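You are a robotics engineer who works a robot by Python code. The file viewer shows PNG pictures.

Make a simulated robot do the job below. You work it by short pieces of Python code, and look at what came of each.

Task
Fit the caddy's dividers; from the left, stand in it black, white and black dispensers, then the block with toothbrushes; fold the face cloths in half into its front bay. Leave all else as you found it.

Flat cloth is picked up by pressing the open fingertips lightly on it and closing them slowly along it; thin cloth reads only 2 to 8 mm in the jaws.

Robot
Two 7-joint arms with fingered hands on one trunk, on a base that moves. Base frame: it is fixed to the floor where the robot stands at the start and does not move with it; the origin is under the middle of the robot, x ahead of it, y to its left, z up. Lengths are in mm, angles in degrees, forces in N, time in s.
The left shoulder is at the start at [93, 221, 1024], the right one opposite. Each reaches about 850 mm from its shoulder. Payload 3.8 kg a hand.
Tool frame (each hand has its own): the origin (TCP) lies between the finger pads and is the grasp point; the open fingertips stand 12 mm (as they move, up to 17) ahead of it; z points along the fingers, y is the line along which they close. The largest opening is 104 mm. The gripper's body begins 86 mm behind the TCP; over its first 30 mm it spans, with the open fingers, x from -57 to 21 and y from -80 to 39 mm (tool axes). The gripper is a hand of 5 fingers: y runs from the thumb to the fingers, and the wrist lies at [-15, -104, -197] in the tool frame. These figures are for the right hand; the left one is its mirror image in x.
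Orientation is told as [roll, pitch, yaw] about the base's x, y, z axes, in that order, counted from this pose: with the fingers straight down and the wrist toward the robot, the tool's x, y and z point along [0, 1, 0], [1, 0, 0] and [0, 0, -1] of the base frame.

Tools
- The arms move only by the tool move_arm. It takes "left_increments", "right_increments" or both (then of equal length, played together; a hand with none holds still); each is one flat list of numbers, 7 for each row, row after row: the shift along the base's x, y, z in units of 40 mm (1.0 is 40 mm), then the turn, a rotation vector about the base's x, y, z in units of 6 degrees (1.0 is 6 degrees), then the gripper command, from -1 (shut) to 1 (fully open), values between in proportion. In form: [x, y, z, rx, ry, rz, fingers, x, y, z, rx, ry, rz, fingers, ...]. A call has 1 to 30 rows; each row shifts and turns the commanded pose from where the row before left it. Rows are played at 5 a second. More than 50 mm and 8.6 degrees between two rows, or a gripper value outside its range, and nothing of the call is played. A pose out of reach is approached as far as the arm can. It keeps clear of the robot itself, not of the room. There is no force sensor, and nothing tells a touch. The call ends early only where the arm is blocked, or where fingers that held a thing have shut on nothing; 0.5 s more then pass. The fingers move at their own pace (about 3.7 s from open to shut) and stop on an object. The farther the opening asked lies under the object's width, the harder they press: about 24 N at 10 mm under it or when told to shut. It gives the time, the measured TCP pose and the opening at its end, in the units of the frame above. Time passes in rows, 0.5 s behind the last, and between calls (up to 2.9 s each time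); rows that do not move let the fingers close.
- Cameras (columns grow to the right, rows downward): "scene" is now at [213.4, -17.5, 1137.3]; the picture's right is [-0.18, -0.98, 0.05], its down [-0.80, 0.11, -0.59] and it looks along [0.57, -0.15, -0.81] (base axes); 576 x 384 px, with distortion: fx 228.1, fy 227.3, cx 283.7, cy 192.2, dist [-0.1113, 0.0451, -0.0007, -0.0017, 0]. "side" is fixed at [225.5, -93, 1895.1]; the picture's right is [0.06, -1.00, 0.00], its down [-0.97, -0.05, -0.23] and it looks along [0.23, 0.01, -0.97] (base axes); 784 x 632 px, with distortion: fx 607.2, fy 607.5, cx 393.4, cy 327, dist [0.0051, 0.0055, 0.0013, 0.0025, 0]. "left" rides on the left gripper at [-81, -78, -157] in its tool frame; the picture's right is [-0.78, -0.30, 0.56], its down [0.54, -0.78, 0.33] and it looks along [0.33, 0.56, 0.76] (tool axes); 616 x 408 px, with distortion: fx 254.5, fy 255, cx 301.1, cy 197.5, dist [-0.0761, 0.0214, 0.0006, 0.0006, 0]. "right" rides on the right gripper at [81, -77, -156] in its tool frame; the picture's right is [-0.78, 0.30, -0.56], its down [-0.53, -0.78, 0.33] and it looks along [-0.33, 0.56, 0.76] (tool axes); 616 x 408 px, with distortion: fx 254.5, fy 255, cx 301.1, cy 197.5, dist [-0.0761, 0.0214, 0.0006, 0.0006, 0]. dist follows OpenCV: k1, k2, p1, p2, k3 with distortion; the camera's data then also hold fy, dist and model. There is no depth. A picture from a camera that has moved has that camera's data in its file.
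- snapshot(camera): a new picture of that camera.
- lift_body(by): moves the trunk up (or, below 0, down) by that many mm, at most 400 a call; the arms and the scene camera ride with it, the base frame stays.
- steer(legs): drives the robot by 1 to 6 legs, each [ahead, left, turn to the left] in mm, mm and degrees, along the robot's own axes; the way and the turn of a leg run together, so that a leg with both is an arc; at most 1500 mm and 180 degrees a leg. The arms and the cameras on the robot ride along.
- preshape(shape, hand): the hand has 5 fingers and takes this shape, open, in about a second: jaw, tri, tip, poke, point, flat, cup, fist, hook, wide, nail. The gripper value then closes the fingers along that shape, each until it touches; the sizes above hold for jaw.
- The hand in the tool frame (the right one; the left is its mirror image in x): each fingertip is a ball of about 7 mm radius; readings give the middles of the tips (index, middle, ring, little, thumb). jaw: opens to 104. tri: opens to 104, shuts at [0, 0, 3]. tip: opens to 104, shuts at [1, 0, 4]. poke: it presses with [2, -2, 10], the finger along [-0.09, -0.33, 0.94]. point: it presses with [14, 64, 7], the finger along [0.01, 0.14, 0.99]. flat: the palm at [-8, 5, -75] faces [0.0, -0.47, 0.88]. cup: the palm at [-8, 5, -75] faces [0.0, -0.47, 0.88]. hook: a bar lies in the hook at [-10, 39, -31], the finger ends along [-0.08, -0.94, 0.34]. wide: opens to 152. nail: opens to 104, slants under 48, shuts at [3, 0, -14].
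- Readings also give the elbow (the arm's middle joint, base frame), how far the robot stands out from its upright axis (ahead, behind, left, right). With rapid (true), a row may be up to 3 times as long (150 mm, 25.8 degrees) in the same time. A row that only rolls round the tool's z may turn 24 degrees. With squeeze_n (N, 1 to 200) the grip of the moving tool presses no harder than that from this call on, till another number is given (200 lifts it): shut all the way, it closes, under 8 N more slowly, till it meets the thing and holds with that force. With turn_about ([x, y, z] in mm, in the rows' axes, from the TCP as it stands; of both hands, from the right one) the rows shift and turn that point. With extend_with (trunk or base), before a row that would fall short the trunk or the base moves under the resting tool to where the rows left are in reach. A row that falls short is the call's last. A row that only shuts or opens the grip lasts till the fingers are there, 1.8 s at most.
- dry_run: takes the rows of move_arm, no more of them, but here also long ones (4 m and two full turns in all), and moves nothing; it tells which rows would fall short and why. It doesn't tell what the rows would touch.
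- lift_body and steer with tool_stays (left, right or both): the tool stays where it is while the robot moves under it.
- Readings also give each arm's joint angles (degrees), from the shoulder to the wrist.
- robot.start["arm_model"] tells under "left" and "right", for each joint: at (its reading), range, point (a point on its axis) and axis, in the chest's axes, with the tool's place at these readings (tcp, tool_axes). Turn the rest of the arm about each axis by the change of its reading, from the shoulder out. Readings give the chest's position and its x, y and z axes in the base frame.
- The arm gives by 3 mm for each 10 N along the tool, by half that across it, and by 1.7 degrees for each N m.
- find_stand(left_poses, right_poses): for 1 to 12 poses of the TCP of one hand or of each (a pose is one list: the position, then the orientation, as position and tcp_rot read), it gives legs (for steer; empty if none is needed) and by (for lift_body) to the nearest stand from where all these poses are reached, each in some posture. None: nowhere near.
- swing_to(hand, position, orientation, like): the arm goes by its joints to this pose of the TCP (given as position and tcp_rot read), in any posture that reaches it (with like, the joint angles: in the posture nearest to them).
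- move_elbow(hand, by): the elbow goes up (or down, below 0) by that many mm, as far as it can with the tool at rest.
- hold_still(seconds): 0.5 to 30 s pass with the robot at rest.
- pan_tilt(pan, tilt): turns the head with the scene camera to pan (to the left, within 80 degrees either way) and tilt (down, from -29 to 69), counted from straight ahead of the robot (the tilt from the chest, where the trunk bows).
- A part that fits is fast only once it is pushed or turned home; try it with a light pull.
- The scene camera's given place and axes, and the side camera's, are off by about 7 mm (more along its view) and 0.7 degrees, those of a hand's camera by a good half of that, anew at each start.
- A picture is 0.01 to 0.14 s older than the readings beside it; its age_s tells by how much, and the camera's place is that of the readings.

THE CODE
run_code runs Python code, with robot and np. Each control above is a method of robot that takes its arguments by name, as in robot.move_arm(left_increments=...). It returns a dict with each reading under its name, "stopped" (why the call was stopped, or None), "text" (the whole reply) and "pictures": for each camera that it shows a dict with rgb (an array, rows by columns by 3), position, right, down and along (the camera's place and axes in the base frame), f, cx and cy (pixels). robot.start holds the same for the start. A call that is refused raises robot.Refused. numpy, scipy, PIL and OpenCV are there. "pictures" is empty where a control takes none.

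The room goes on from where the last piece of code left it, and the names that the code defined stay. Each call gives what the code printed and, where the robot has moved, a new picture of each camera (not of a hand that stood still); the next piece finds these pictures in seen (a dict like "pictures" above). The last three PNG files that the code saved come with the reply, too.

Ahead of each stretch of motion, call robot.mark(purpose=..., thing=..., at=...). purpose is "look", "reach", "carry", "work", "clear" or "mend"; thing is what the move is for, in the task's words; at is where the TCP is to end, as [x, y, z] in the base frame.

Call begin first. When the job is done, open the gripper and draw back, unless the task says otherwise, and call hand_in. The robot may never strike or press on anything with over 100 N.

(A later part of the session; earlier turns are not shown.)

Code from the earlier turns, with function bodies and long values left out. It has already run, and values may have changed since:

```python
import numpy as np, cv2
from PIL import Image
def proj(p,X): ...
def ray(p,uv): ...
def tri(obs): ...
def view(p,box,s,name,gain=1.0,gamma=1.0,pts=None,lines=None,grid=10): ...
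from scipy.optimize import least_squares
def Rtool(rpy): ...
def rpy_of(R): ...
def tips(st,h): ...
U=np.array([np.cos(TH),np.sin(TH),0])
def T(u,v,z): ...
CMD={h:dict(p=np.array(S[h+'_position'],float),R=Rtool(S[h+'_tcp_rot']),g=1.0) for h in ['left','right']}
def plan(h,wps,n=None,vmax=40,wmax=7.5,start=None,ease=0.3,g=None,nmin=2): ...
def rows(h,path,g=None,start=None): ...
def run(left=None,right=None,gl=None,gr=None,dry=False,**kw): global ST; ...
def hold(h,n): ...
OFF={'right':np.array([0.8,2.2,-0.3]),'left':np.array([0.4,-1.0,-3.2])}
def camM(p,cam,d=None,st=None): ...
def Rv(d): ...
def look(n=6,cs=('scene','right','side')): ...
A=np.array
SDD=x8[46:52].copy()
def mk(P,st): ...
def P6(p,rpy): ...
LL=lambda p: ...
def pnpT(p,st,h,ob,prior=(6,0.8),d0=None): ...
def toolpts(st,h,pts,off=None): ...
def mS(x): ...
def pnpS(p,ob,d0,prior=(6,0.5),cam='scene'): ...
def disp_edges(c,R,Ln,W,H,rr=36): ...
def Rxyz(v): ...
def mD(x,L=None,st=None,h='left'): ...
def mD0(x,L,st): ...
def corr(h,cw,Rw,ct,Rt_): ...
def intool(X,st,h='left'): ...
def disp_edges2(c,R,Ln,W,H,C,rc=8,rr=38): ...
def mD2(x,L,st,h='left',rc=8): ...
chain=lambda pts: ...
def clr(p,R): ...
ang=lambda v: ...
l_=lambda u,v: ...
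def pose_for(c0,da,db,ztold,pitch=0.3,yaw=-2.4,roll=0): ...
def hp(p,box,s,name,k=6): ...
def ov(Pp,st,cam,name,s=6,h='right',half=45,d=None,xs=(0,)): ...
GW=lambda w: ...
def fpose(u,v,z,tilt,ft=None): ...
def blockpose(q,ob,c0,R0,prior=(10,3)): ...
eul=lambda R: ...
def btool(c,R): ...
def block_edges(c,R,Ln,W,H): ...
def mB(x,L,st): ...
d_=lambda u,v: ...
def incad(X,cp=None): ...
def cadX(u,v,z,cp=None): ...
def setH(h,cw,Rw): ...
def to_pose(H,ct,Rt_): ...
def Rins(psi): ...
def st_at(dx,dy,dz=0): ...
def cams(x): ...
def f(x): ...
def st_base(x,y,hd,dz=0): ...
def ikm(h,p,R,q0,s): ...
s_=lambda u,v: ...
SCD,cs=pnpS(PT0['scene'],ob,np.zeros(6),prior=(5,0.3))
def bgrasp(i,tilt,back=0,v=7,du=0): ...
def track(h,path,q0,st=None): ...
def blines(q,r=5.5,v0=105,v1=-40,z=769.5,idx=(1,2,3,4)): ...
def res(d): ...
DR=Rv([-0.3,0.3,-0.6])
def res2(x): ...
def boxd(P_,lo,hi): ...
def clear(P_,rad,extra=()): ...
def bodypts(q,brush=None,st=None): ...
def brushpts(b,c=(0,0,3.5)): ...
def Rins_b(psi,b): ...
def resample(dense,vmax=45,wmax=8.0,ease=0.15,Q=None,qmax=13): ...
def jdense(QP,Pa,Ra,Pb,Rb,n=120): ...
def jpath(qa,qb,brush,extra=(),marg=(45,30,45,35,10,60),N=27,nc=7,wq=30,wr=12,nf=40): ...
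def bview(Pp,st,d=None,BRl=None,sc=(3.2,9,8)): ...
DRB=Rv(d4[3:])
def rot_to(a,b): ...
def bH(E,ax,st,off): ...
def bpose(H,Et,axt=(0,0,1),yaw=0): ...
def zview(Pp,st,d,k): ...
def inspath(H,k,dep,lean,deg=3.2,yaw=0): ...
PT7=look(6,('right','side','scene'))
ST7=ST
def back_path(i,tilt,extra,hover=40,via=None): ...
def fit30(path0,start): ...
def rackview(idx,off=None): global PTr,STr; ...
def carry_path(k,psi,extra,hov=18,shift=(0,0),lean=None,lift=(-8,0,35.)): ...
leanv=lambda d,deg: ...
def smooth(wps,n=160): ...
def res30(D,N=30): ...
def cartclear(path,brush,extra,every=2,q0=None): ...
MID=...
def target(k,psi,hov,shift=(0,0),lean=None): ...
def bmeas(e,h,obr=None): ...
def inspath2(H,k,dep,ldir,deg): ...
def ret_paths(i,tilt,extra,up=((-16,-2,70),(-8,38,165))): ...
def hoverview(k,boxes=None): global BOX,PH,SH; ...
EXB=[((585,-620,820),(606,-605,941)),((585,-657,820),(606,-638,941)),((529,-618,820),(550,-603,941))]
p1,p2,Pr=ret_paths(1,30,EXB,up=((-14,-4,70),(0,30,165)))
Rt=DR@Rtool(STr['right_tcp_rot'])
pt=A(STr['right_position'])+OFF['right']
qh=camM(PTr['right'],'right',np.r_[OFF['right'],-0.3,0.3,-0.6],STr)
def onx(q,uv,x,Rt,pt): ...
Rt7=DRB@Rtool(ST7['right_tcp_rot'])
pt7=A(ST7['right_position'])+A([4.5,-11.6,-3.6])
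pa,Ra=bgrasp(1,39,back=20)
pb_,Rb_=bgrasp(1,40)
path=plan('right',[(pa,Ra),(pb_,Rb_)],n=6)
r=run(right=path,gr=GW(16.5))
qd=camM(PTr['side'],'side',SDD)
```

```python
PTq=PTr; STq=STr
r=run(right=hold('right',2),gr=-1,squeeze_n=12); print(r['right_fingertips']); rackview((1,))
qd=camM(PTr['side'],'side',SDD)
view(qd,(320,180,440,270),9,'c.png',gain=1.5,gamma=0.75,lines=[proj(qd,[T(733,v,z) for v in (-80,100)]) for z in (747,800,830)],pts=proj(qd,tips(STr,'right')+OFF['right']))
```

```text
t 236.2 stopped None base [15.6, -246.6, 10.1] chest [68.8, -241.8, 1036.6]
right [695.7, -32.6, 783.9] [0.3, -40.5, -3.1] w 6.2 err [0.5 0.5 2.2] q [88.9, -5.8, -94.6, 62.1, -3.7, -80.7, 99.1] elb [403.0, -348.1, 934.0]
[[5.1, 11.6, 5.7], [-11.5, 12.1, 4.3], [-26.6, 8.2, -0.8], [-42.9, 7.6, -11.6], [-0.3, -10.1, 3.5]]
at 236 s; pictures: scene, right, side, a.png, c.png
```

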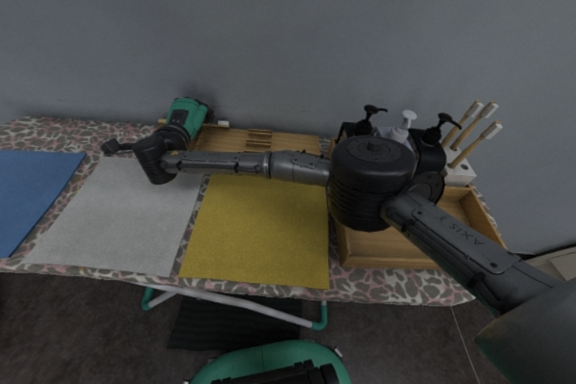

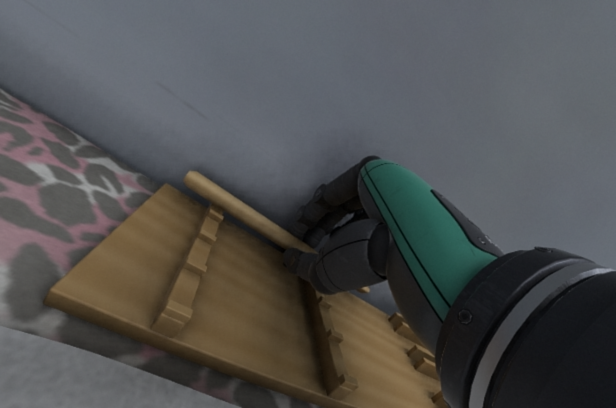

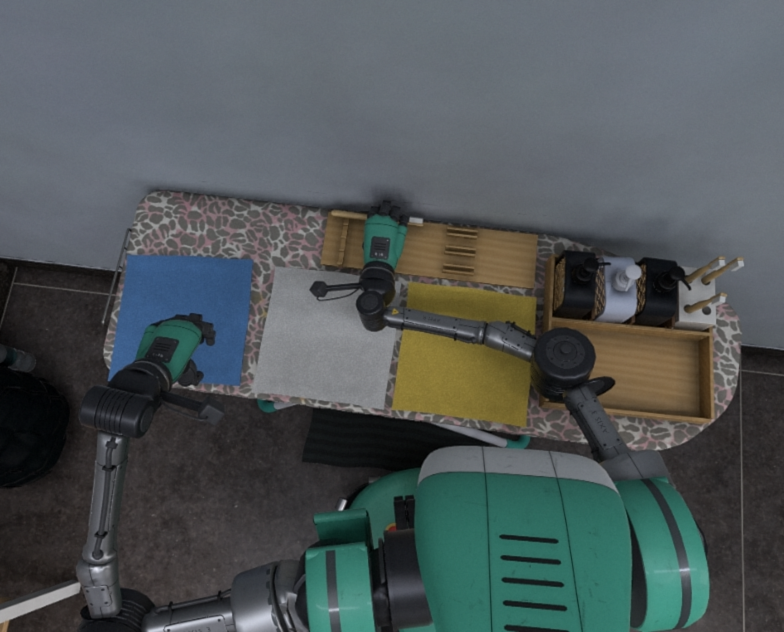

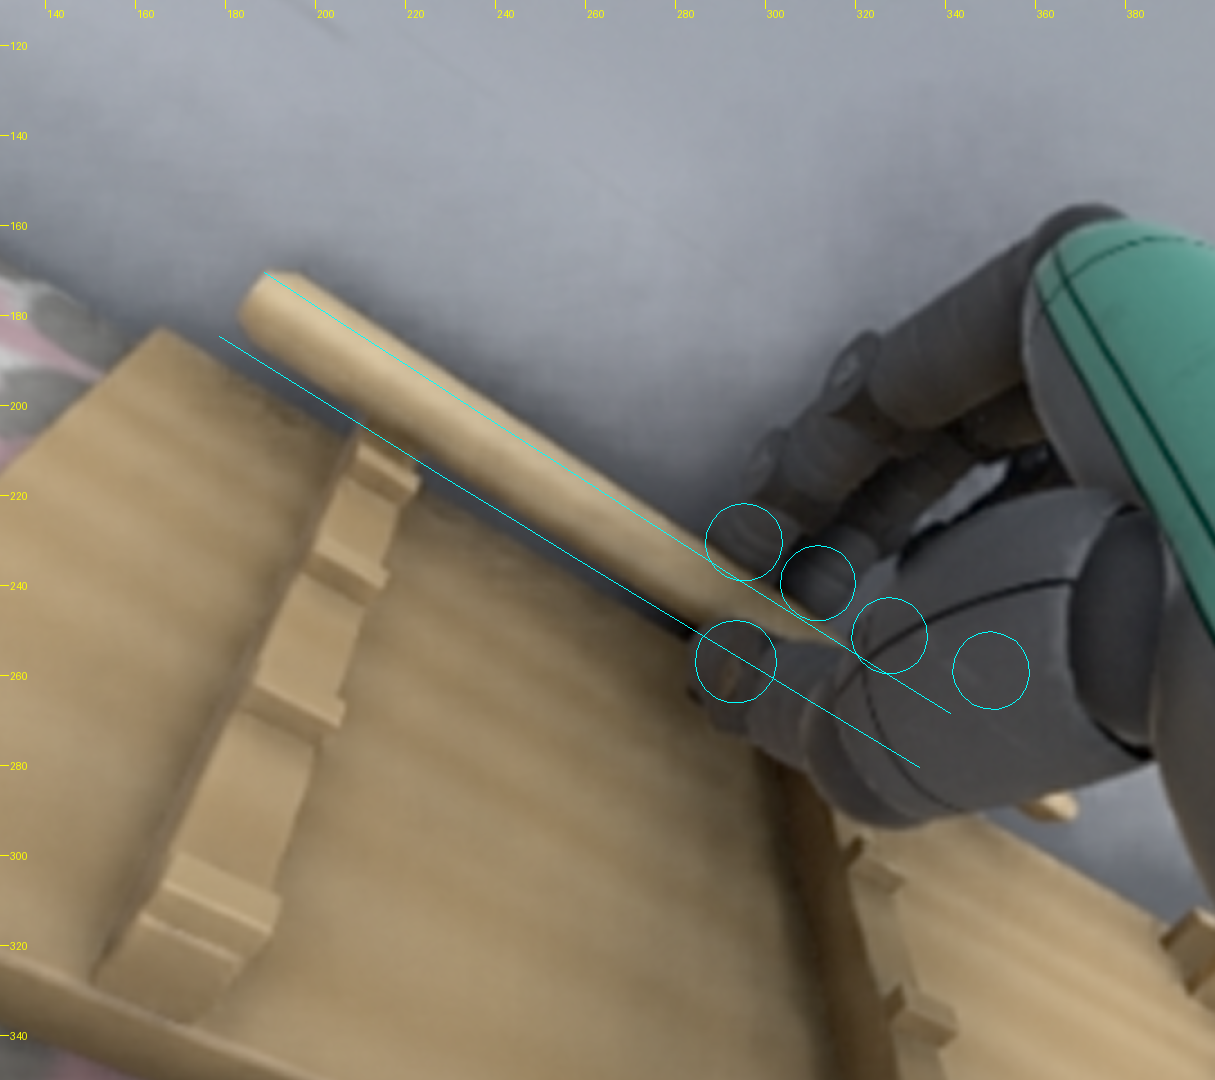

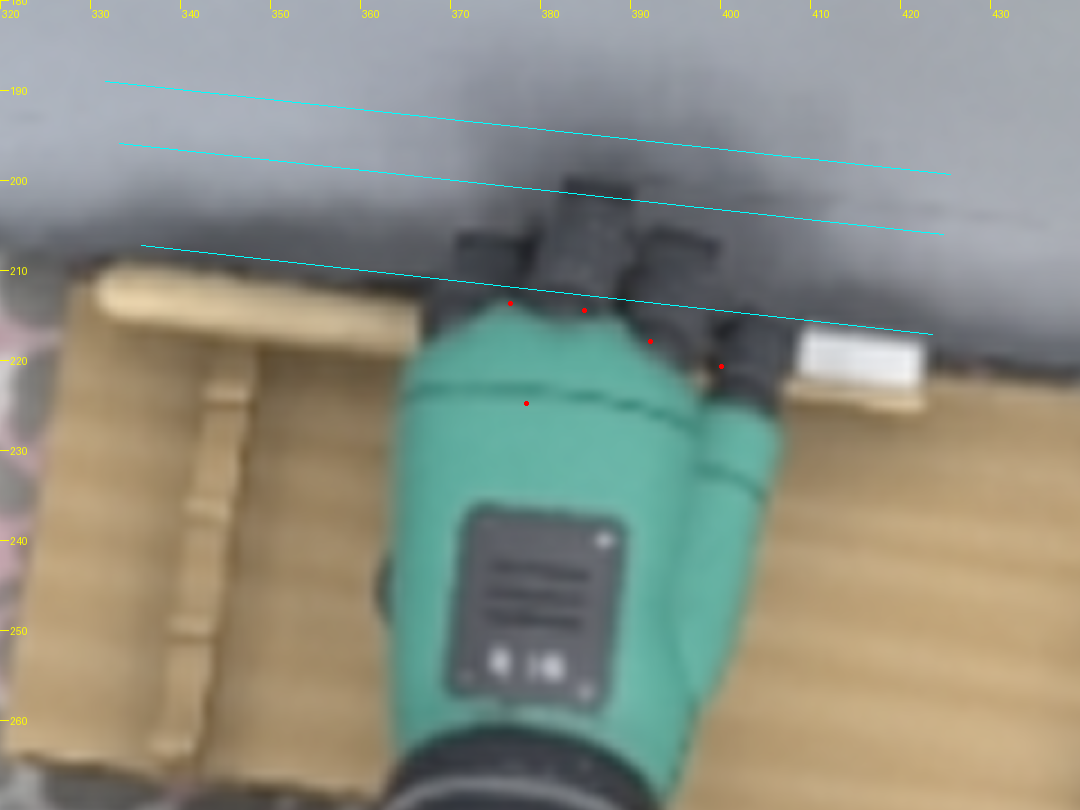

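```python
Pb,Rb=target('fr',37,18,(0,-4),leanv(-90,2.5))
robot.mark(purpose='carry',thing='toothbrush',at=[float(x) for x in Pb+A([0,3,-78])])
P0,R0_=CMD['right']['p'].copy(),CMD['right']['R'].copy()
r=run(right=plan('right',[(P0+[-2,0,9],None),(P0+[-12,0,26],None)],n=4)); print(r['right_fingertips']); rackview((1,))
qd=camM(PTr['side'],'side',SDD)
view(qd,(320,180,440,270),9,'c.png',gain=1.5,gamma=0.75,pts=proj(qd,tips(STr,'right')+OFF['right']))
```

```text
t 237.3 stopped None base [15.6, -246.6, 10.1] chest [69.1, -241.7, 1036.5]
right [683.4, -33.0, 807.8] [0.4, -40.3, -3.3] w 5.5 err [0.2 0.1 0.1] q [90.4, -4.1, -92.7, 67.8, -2.8, -84.6, 96.8] elb [407.9, -356.0, 940.9]
[[5.1, 11.6, 5.7], [-11.3, 10.7, 3.5], [-27.7, 9.2, -1.0], [-42.9, 7.6, -11.6], [-0.3, -10.1, 3.5]]
at 237 s; pictures: scene, right, side, a.png, c.png
```

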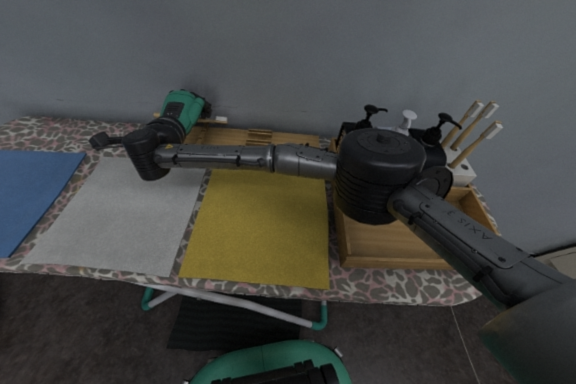

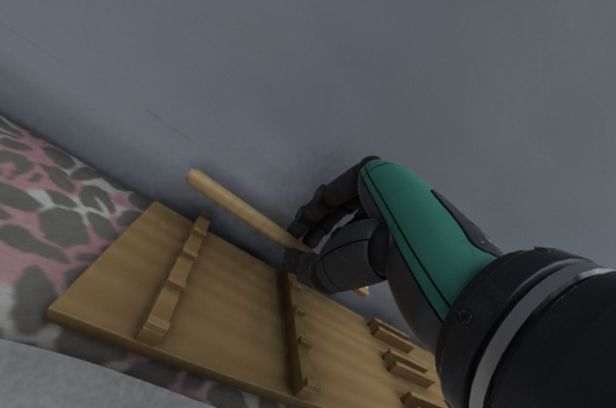

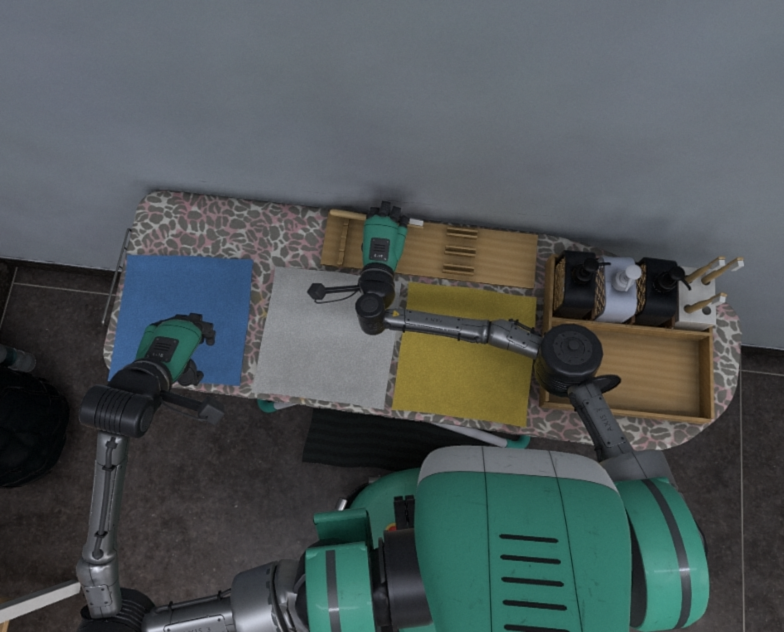

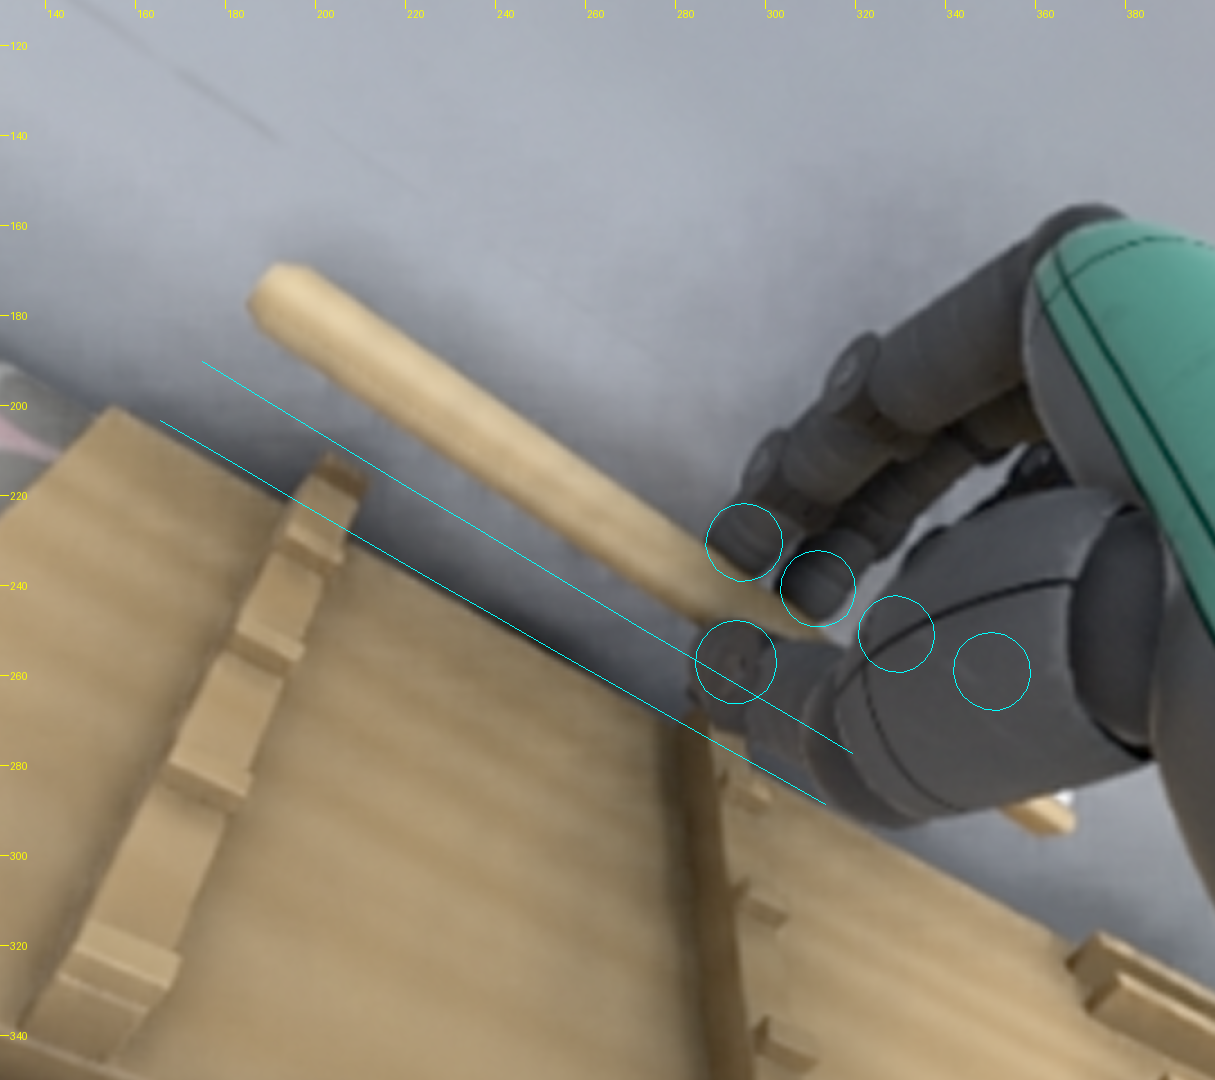

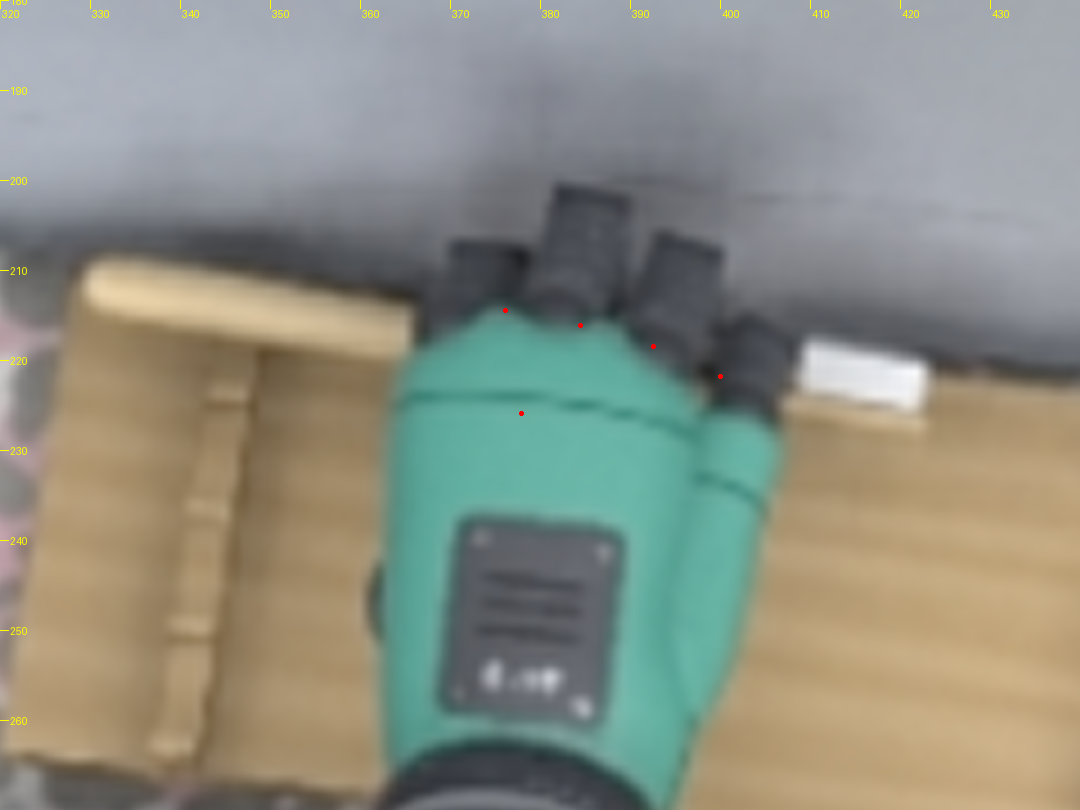

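```python
Pa_=PTr
r=robot.hold_still(seconds=2.0); ST=r; print(r['right_width'],r['right_fingertips'])
Pb_=look(6,('right','side'))
def shift(a,b,box):
    x0,y0,x1,y1=box; f=lambda p: np.ascontiguousarray(p['rgbf'][y0:y1,x0:x1].mean(2).astype(np.float32))
    W=np.eye(2,3,dtype=np.float32); cv2.findTransformECC(f(a),f(b),W,cv2.MOTION_TRANSLATION); return np.round(W[:,2],2)
print('handle end',shift(Pa_['right'],Pb_['right'],(178,160,215,195)),'head',shift(Pa_['right'],Pb_['right'],(350,286,376,302)),'side',shift(Pa_['side'],Pb_['side'],(325,205,345,220)),shift(Pa_['side'],Pb_['side'],(408,214,428,230)))
qh=camM(Pb_['right'],'right',np.r_[OFF['right'],-0.3,0.3,-0.6],ST)
Rt=DR@Rtool(ST['right_tcp_rot']); pt=A(ST['right_position'])+OFF['right']
E,er=tri([(qh,(130+260/4.5,110+285/4.5)),(qd,(320+88/9,180+282/9))]); print(Rt.T@(E-pt),er)
Hd,er=tri([(qh,(130+1072/4.5,110+822/4.5)),(qd,(320+925/9,180+420/9))]); print(Rt.T@(Hd-pt),er)
```

```text
5.6 [[5.8, 11.7, 4.5], [-11.3, 10.7, 3.5], [-26.7, 8.5, 0.4], [-42.9, 7.6, -11.6], [-0.3, -10.1, 3.5]]
handle end [-2.   1.1] head [ 1.1 -0.5] side [-0.4  0.8] [ 0.  -0.8]
[96.9  5.5 11.6] [array([0.6, 0.5]), array([-0.3, -0. ])]
[-87.1  -1.7   5.9] [array([0.3, 0.5]), array([-0.1, -0.2])]
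at 239 s; pictures: scene, side
```

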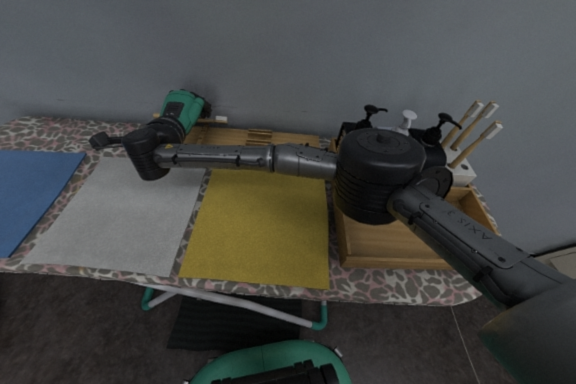

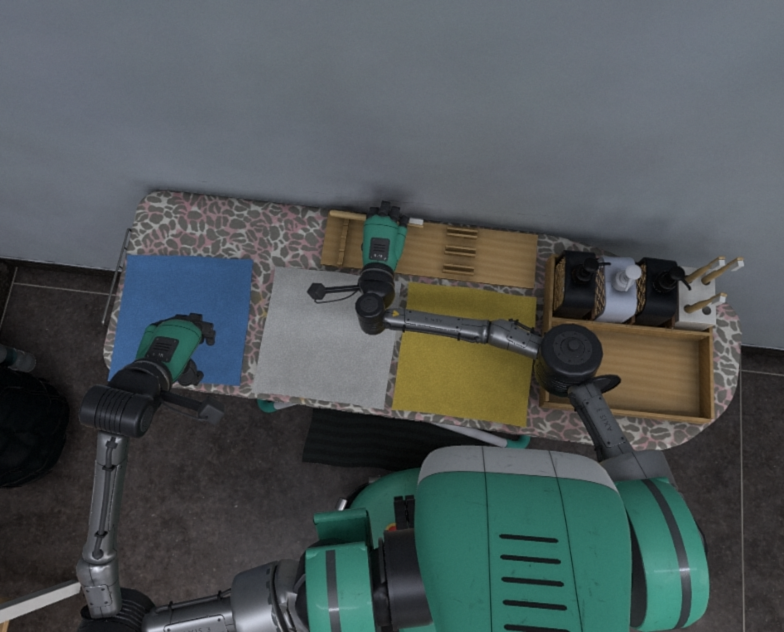

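```python
r=robot.hold_still(seconds=2.0); ST=r; print(r['right_width'],r['right_fingertips'])
Pc_=look(6,('right','side'))
print('handle end',shift(Pb_['right'],Pc_['right'],(178,160,215,195)),'head',shift(Pb_['right'],Pc_['right'],(350,286,376,302)),'side',shift(Pb_['side'],Pc_['side'],(325,205,345,220)),shift(Pb_['side'],Pc_['side'],(408,214,428,230)))
ims=[]
for P_ in (Pa_,Pb_,Pc_):
    view(P_['right'],(265,205,335,275),6,'t.png',gain=2.2,gamma=0.7,grid=0); ims.append(np.array(Image.open('t.png')))
Image.fromarray(np.hstack(ims)).save('a.png')
```

```text
5.6 [[5.8, 11.7, 4.5], [-11.3, 10.7, 3.5], [-26.7, 8.5, 0.4], [-42.9, 7.6, -11.6], [-0.3, -10.1, 3.5]]
handle end [0.2 0.2] head [-0.1 -0.1] side [-0.1  0.1] [-0.1 -0. ]
at 241 s; pictures: scene, side, t.png, a.png
```

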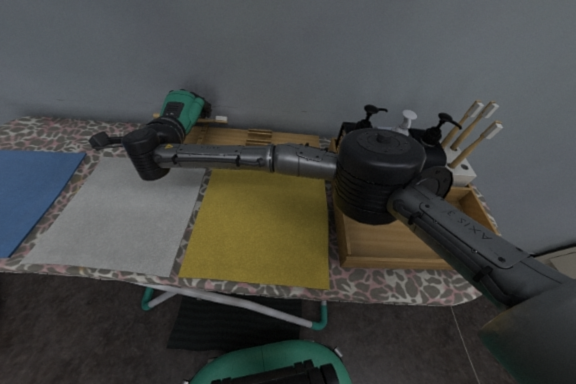

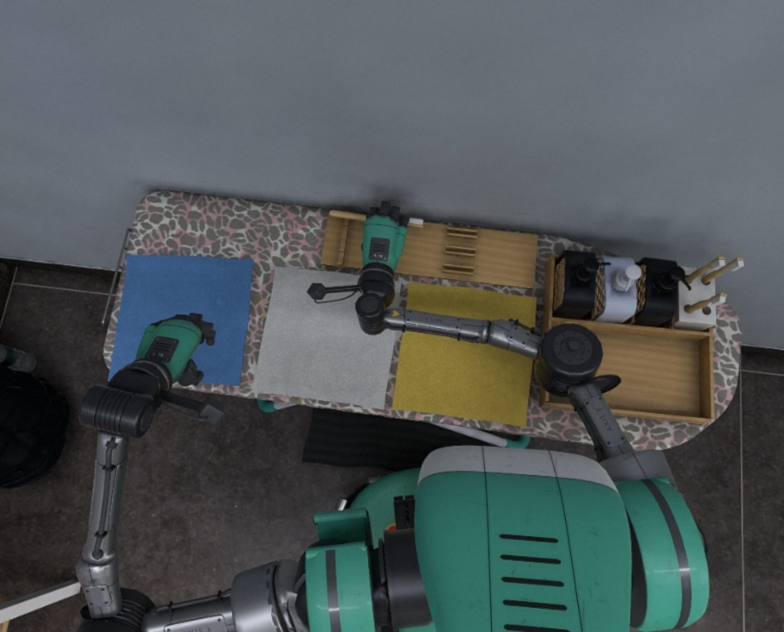

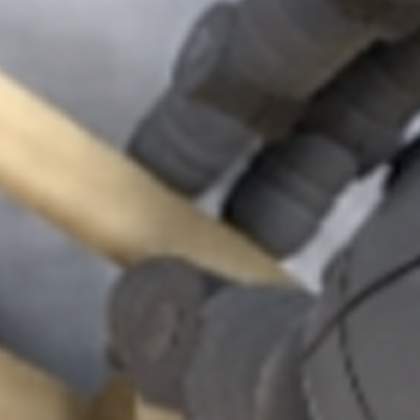

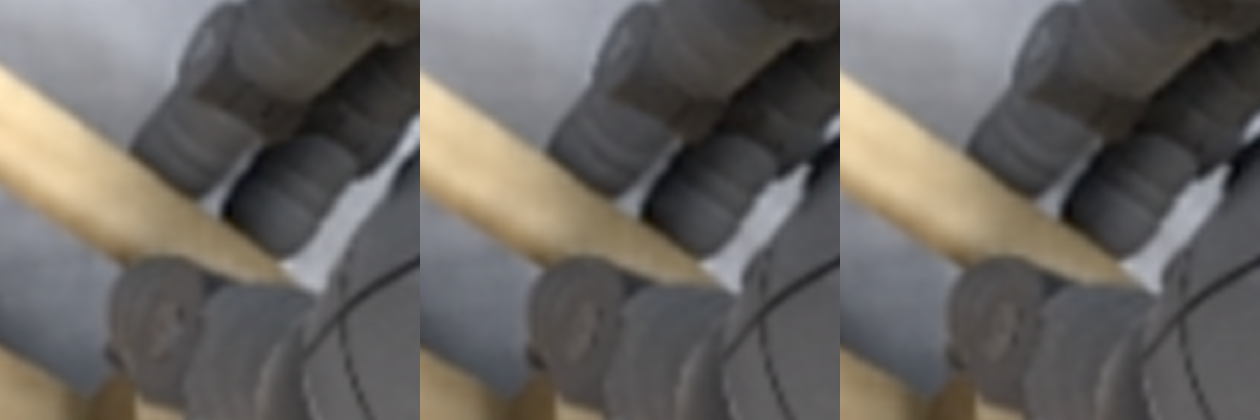

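```python
Et=A([96.8,3.5,9.5]); Ht=A([-87,-1.0,6.5]); b1=(Et-Ht)/np.linalg.norm(Et-Ht); BR=A([Et,Et-48*b1,Et-140*b1,Et-183*b1])
OFFB=A([3.2,-13.8,-4.0]); DRB=Rv([-0.1,-0.3,-0.2])
Pb,Rb=target('fr',37,18,(0,-3),leanv(-90,2.5))
P0,R0_=CMD['right']['p'].copy(),CMD['right']['R'].copy()
wps=[(P0,R0_),((638,-78,900),(-12,-39,28))]+MID[1:3]+[((605,-356,1086),MID[3][1]),((556,-510,1096),(-89,0,120)),(Pb+[-10,10,122],Rb),(Pb+[-6,-7,58],Rb),(Pb,Rb)]
pathC=res30(smooth(wps)); print(len(pathC)); cartclear(pathC,BR,EXB,every=3)
t_=robot.dry_run(right_increments=rows('right',pathC)[0])['text']; assert 'every row is in reach' in t_,t_
robot.mark(purpose='carry',thing='toothbrush',at=[float(x) for x in Pb+A([0,3,-78])])
r=run(right=pathC); print(r['right_fingertips']); hoverview('fr')
```

```text
29
0 [688. -37. 802.] [  0. -40.  -2.] [91, -3, -93, 69, -3, -85, 96] 0.0 [ 13.  31. 205. 191. 467. 169. 483. 515. 493.]
3 [667. -53. 841.] [ -5. -40.  11.] [95, 8, -92, 88, 1, -83, 88] 0.0 [ 34.  71. 188. 180. 451. 152. 466. 498. 467.]
6 [ 634. -100.  917.] [-18. -40.  38.] [104, 28, -90, 112, 9, -70, 73] 0.0 [ 41. 133. 121. 189. 395. 135. 391. 423. 375.]
9 [ 622. -158.  975.] [-41. -41.  67.] [112, 47, -93, 125, 7, -52, 59] 0.0 [ 41. 167.  85. 185. 329. 132. 313. 343. 293.]
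12 [ 621. -234. 1027.] [-65. -35.  93.] [116, 67, -94, 130, -3, -26, 49] 0.0 [ 45. 197.  62. 153. 260. 145. 226. 253. 203.]
15 [ 613. -343. 1076.] [-82. -21. 110.] [119, 88, -91, 127, -6, 8, 35] 0.0 [ 65. 215.  54. 170. 199. 187. 150. 167. 123.]
18 [ 579. -467. 1089.] [-88.  -4. 118.] [121, 104, -87, 119, -11, 42, 27] 0.0 [108. 230.  61. 185. 162. 220. 103. 108.  60.]
21 [ 539. -591. 1083.] [-90.   0. 124.] [123, 111, -88, 102, -9, 72, 19] 0.0 [138. 225.  54. 184. 155. 271.  57.  75.  42.]
23 [ 528. -655. 1038.] [-90.  -1. 127.] [123, 111, -95, 89, -6, 87, 10] 0.0 [145. 177.  58. 139. 109. 314.  51.  45.  20.]
24 [ 530. -662. 1002.] [-90.  -1. 127.] [122, 111, -100, 87, -5, 88, 4] 0.0 [142. 141.  63. 104.  74. 321.  52.  43.  27.]
25 [ 533. -662.  974.] [-90.  -1. 127.] [121, 110, -104, 86, -4, 88, -1] 0.0 [140. 113.  62.  75.  45. 322.  50.  40.  26.]
26 [ 535. -659.  954.] [-90.  -1. 127.] [121, 110, -107, 86, -3, 87, -4] 0.0 [138.  93.  53.  55.  25. 321.  47.  36.  17.]
27 [ 536. -656.  942.] [-90.  -1. 127.] [120, 109, -109, 86, -3, 87, -7] 0.0 [137.  81.  45.  43.  13. 320.  43.  32.  10.]
28 [ 537. -655.  938.] [-90.  -1. 127.] [120, 109, -110, 86, -3, 87, -7] 0.0 [136.  77.  43.  39.   9. 319.  42.  31.   9.]
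t 247.6 stopped None base [15.6, -246.6, 10.1] chest [69.0, -242.0, 1036.9]
right [533.3, -641.5, 942.3] [-90.5, -0.8, 127.4] w 6.1 err [-0.2 -0.   0.3] q [106.5, 107.9, -101.3, 85.8, 2.5, 87.0, -11.3] elb [132.2, -746.1, 1020.2]
[[7.0, 10.3, 3.8], [-11.3, 10.7, 3.5], [-27.3, 7.0, -0.1], [-42.9, 7.6, -11.6], [-0.8, -11.1, 2.5]]
right (70, 100, 390, 320) 3.6 ends [[428.0, 272.0], [1072.0, 691.0]] holes {'bl': [280.0, 362.0], 'br': [217.0, 424.0], 'fl': [399.0, 176.0], 'fr': [348.0, 213.0]}
scene (435, 50, 576, 195) 7 ends [[254.0, 774.0], [1086.0, 93.0]] holes {'bl': [36.0, 679.0], 'br': [126.0, 687.0], 'fl': [108.0, 809.0], 'fr': [202.0, 815.0]}
side (665, 240, 784, 335) 9 ends [[429.0, 608.0], [1045.0, 326.0]] holes {'bl': [200.0, 350.0], 'br': [361.0, 364.0], 'fl': [205.0, 617.0], 'fr': [367.0, 630.0]}
at 248 s; pictures: scene, right, side, a.png, b.png, c.png
```

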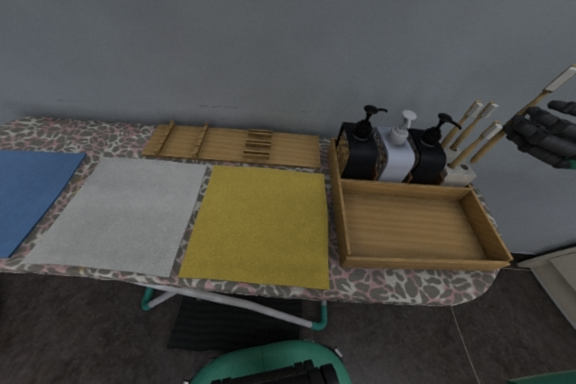

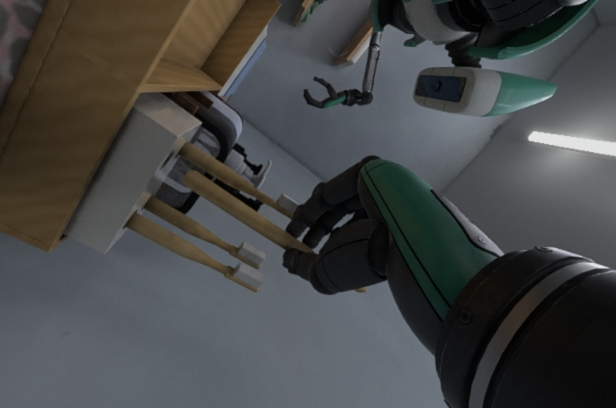

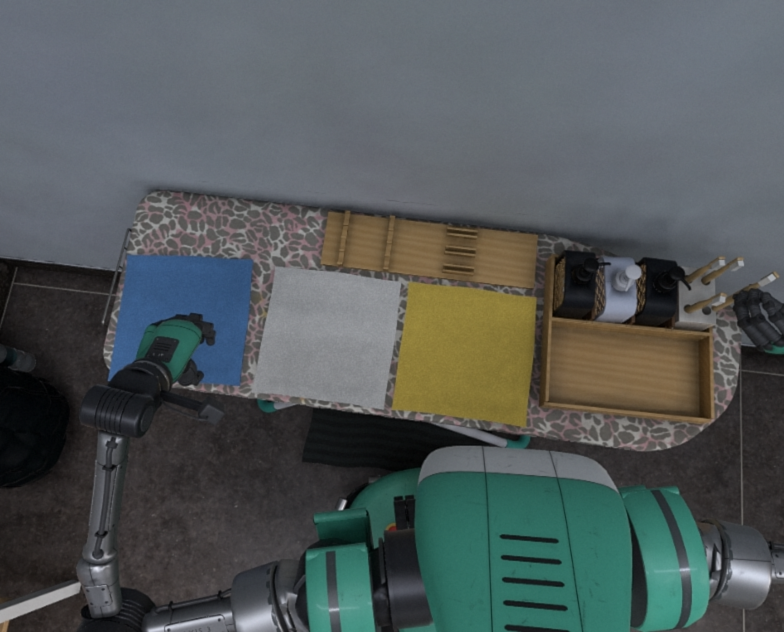

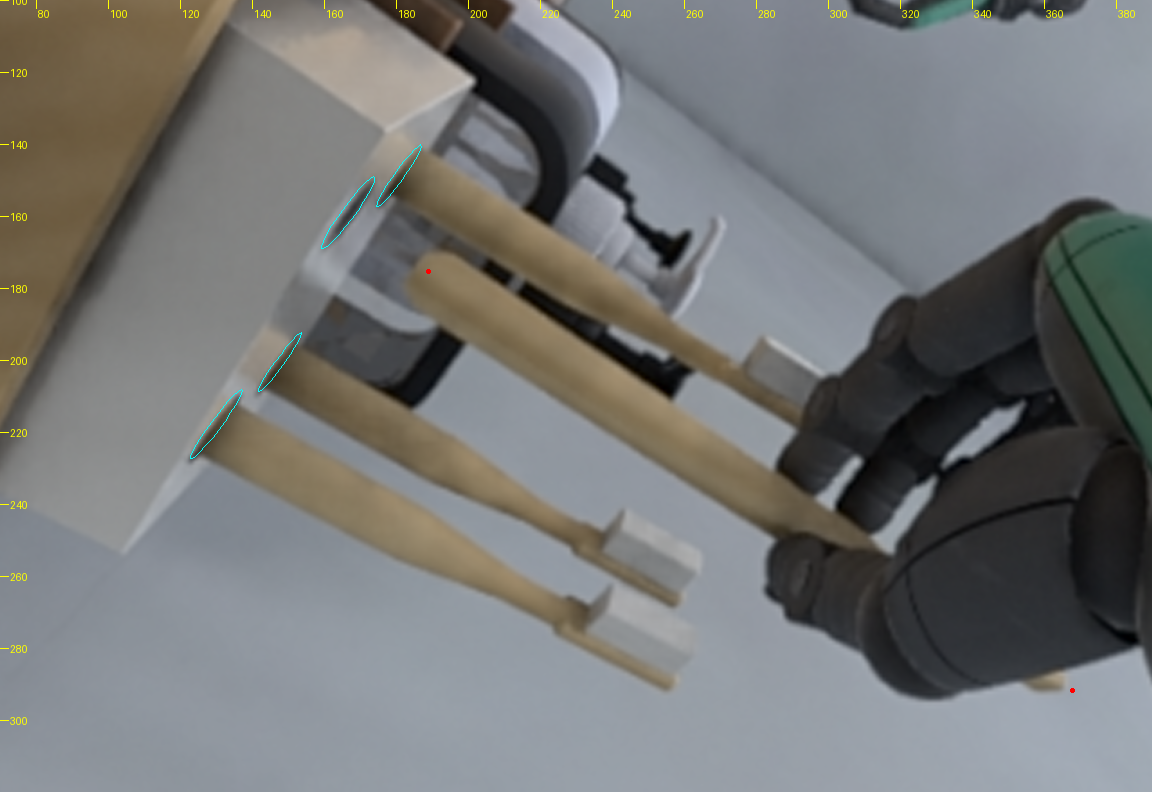

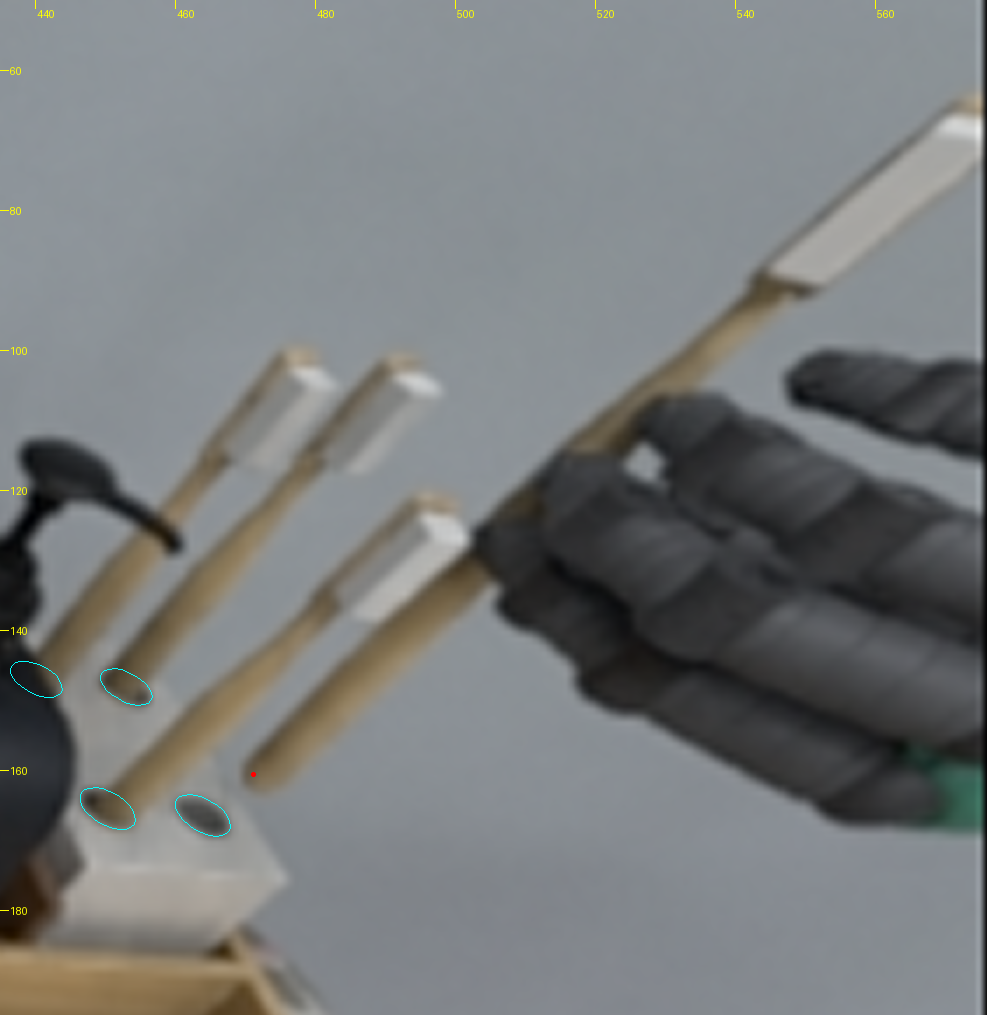

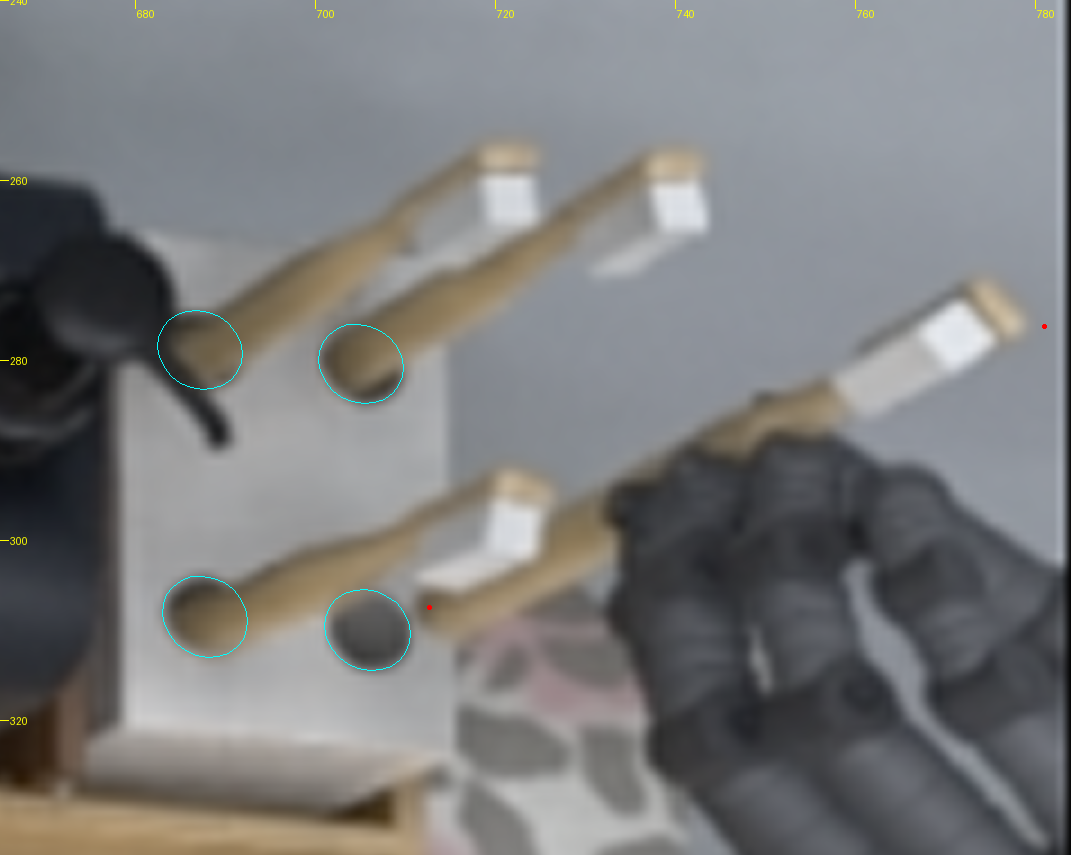

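```python
HB=bmeas(dict(right=(420,270),scene=(266,775),side=(447,615)),dict(scene=(978,105),side=(995,308),right=(1061,675)),dict(nh_fr=(349,214),nB_fr=(385,131),nB_fl=(475,81),nB_br=(123,553)))
qs=camM(PH['scene'],'scene',SCD); qd=camM(PH['side'],'side',SDD)
print('fl head',tri([(qs,(435+435/7,50+503/7)),(qd,(665+523/9,240+487/9))]))
print('br head',tri([(qs,(435+400/7,50+361/7)),(qd,(665+674/9,240+165/9))]))
w=inspath2(HB,'fr',62,-85,2.2)
path=plan('right',w[:1],n=3,ease=0)+plan('right',w[1:],n=6,start=dict(p=w[0][0],R=w[0][1]))
print([np.round(p[0],1).tolist() for p in path],rpy_of(path[-1][1]))
```

```text
d [3.02, -12.6, -4.4, -0.16, -0.43, -0.3] {'nh_fr': [-0.3, 0.2], 'nB_fr': [0.3, -0.3], 'nB_fl': [-0.2, 0.1], 'nB_br': [0.2, -0.0]}
end [ 541.4 -649.   840.9] [array([0.6, 1.5]), array([-0.2,  0.5]), array([-0.1, -0.1])]
head [ 544.5 -644.3 1023.8] [array([ 4.5, -1.4]), array([-1.1,  0.2]), array([-1.9,  0.2])] 182.9974836122897
lean [1.  1.5]
fl head (array([ 536.7, -612. ,  939.8]), [array([0.1, 0. ]), array([-0.1, -0.1])])
br head (array([ 600.3, -642.8,  940. ]), [array([0.4, 0.1]), array([-0.3, -0.3])])
[[533.4, -641.7, 937.7], [533.2, -641.9, 933.4], [533.1, -642.1, 929.1], [533.0, -641.9, 924.7], [533.0, -641.4, 911.4], [532.9, -640.8, 895.6], [532.9, -640.2, 879.7], [532.9, -639.7, 866.5], [532.8, -639.5, 862.1]] [-93.4  -3.2 127.5]
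at 248 s; pictures: none, as the robot has not moved
```

```python
P_=lambda cam,u:(BOX[cam][0][0]+u[0]/BOX[cam][1],BOX[cam][0][1]+u[1]/BOX[cam][1])
dH=np.r_[3.02,-12.6,-4.4,-0.16,-0.43,-0.3]
Qc={c:camM(PH[c],c,dd,SH) for c,dd in (('right',dH),('scene',SCD),('side',SDD))}
obs=[('right',(445,286)),('right',(600,383)),('right',(760,484)),('scene',(285,757)),('scene',(440,608)),('scene',(700,352)),('scene',(770,293)),('side',(470,604)),('side',(580,541)),('side',(790,410)),('side',(995,308))]
def f(x):
    a=A([x[2],x[3],1.]); p0=A([x[0],x[1],840.9]); r=[]
    for c,u in obs:
        d=ray(Qc[c],P_(c,u)); n=np.cross(a,d); n/=np.linalg.norm(n); r.append((p0-Qc[c]['position'])@n/(0.5 if c=='right' else 1))
    return r
s=least_squares(f,[541,-649,0,0]); print(s.x[:2],np.degrees(s.x[2:]),np.round(s.fun,1))
```

```text
[ 540.8 -648.8] [0.7 2.2] [ 0.1 -0.2  0.1 -0.5  1.  -0.4  0.1  0.2  0.2 -1.4  0.8]
at 248 s; pictures: none, as the robot has not moved
```

```python
a_=A([s.x[2],s.x[3],1.]); HB=bH([541.0,-648.9,840.9],a_/np.linalg.norm(a_),SH,dH[:3])
w=inspath2(HB,'fr',62,-85,1.0)
path=plan('right',w[:1],n=3,ease=0)+plan('right',w[1:],n=6,start=dict(p=w[0][0],R=w[0][1]))
Rt=DRB@path[-1][1]; pt=path[-1][0]+HB['off']; print(rpy_of(Rt),'camera at',pt+Rt@A([81,-77,-156]))
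r=run(right=path); print(r['right_fingertips'])
PT6=look(4,('right','scene')); qs=camM(PT6['scene'],'scene',SCD); view(qs,(420,70,560,210),7,'b.png',gain=1.3,gamma=0.75,grid=20)
```

```text
[-93.2  -2.7 127.3] camera at [ 460.2 -801.8  764.8]
t 249.7 stopped None base [15.6, -246.6, 10.1] chest [68.9, -242.0, 1036.9]
right [533.6, -639.9, 862.2] [-92.9, -3.0, 127.5] w 6.2 err [ 0.1 -0.2  0. ] q [102.0, 100.8, -114.5, 79.1, 11.6, 90.4, -28.0] elb [166.0, -745.9, 1016.1]
[[7.0, 10.3, 3.8], [-11.3, 10.7, 3.5], [-27.3, 7.0, -0.1], [-42.9, 7.6, -11.6], [1.2, -11.3, 3.6]]
at 250 s; pictures: scene, right, side, b.png
```

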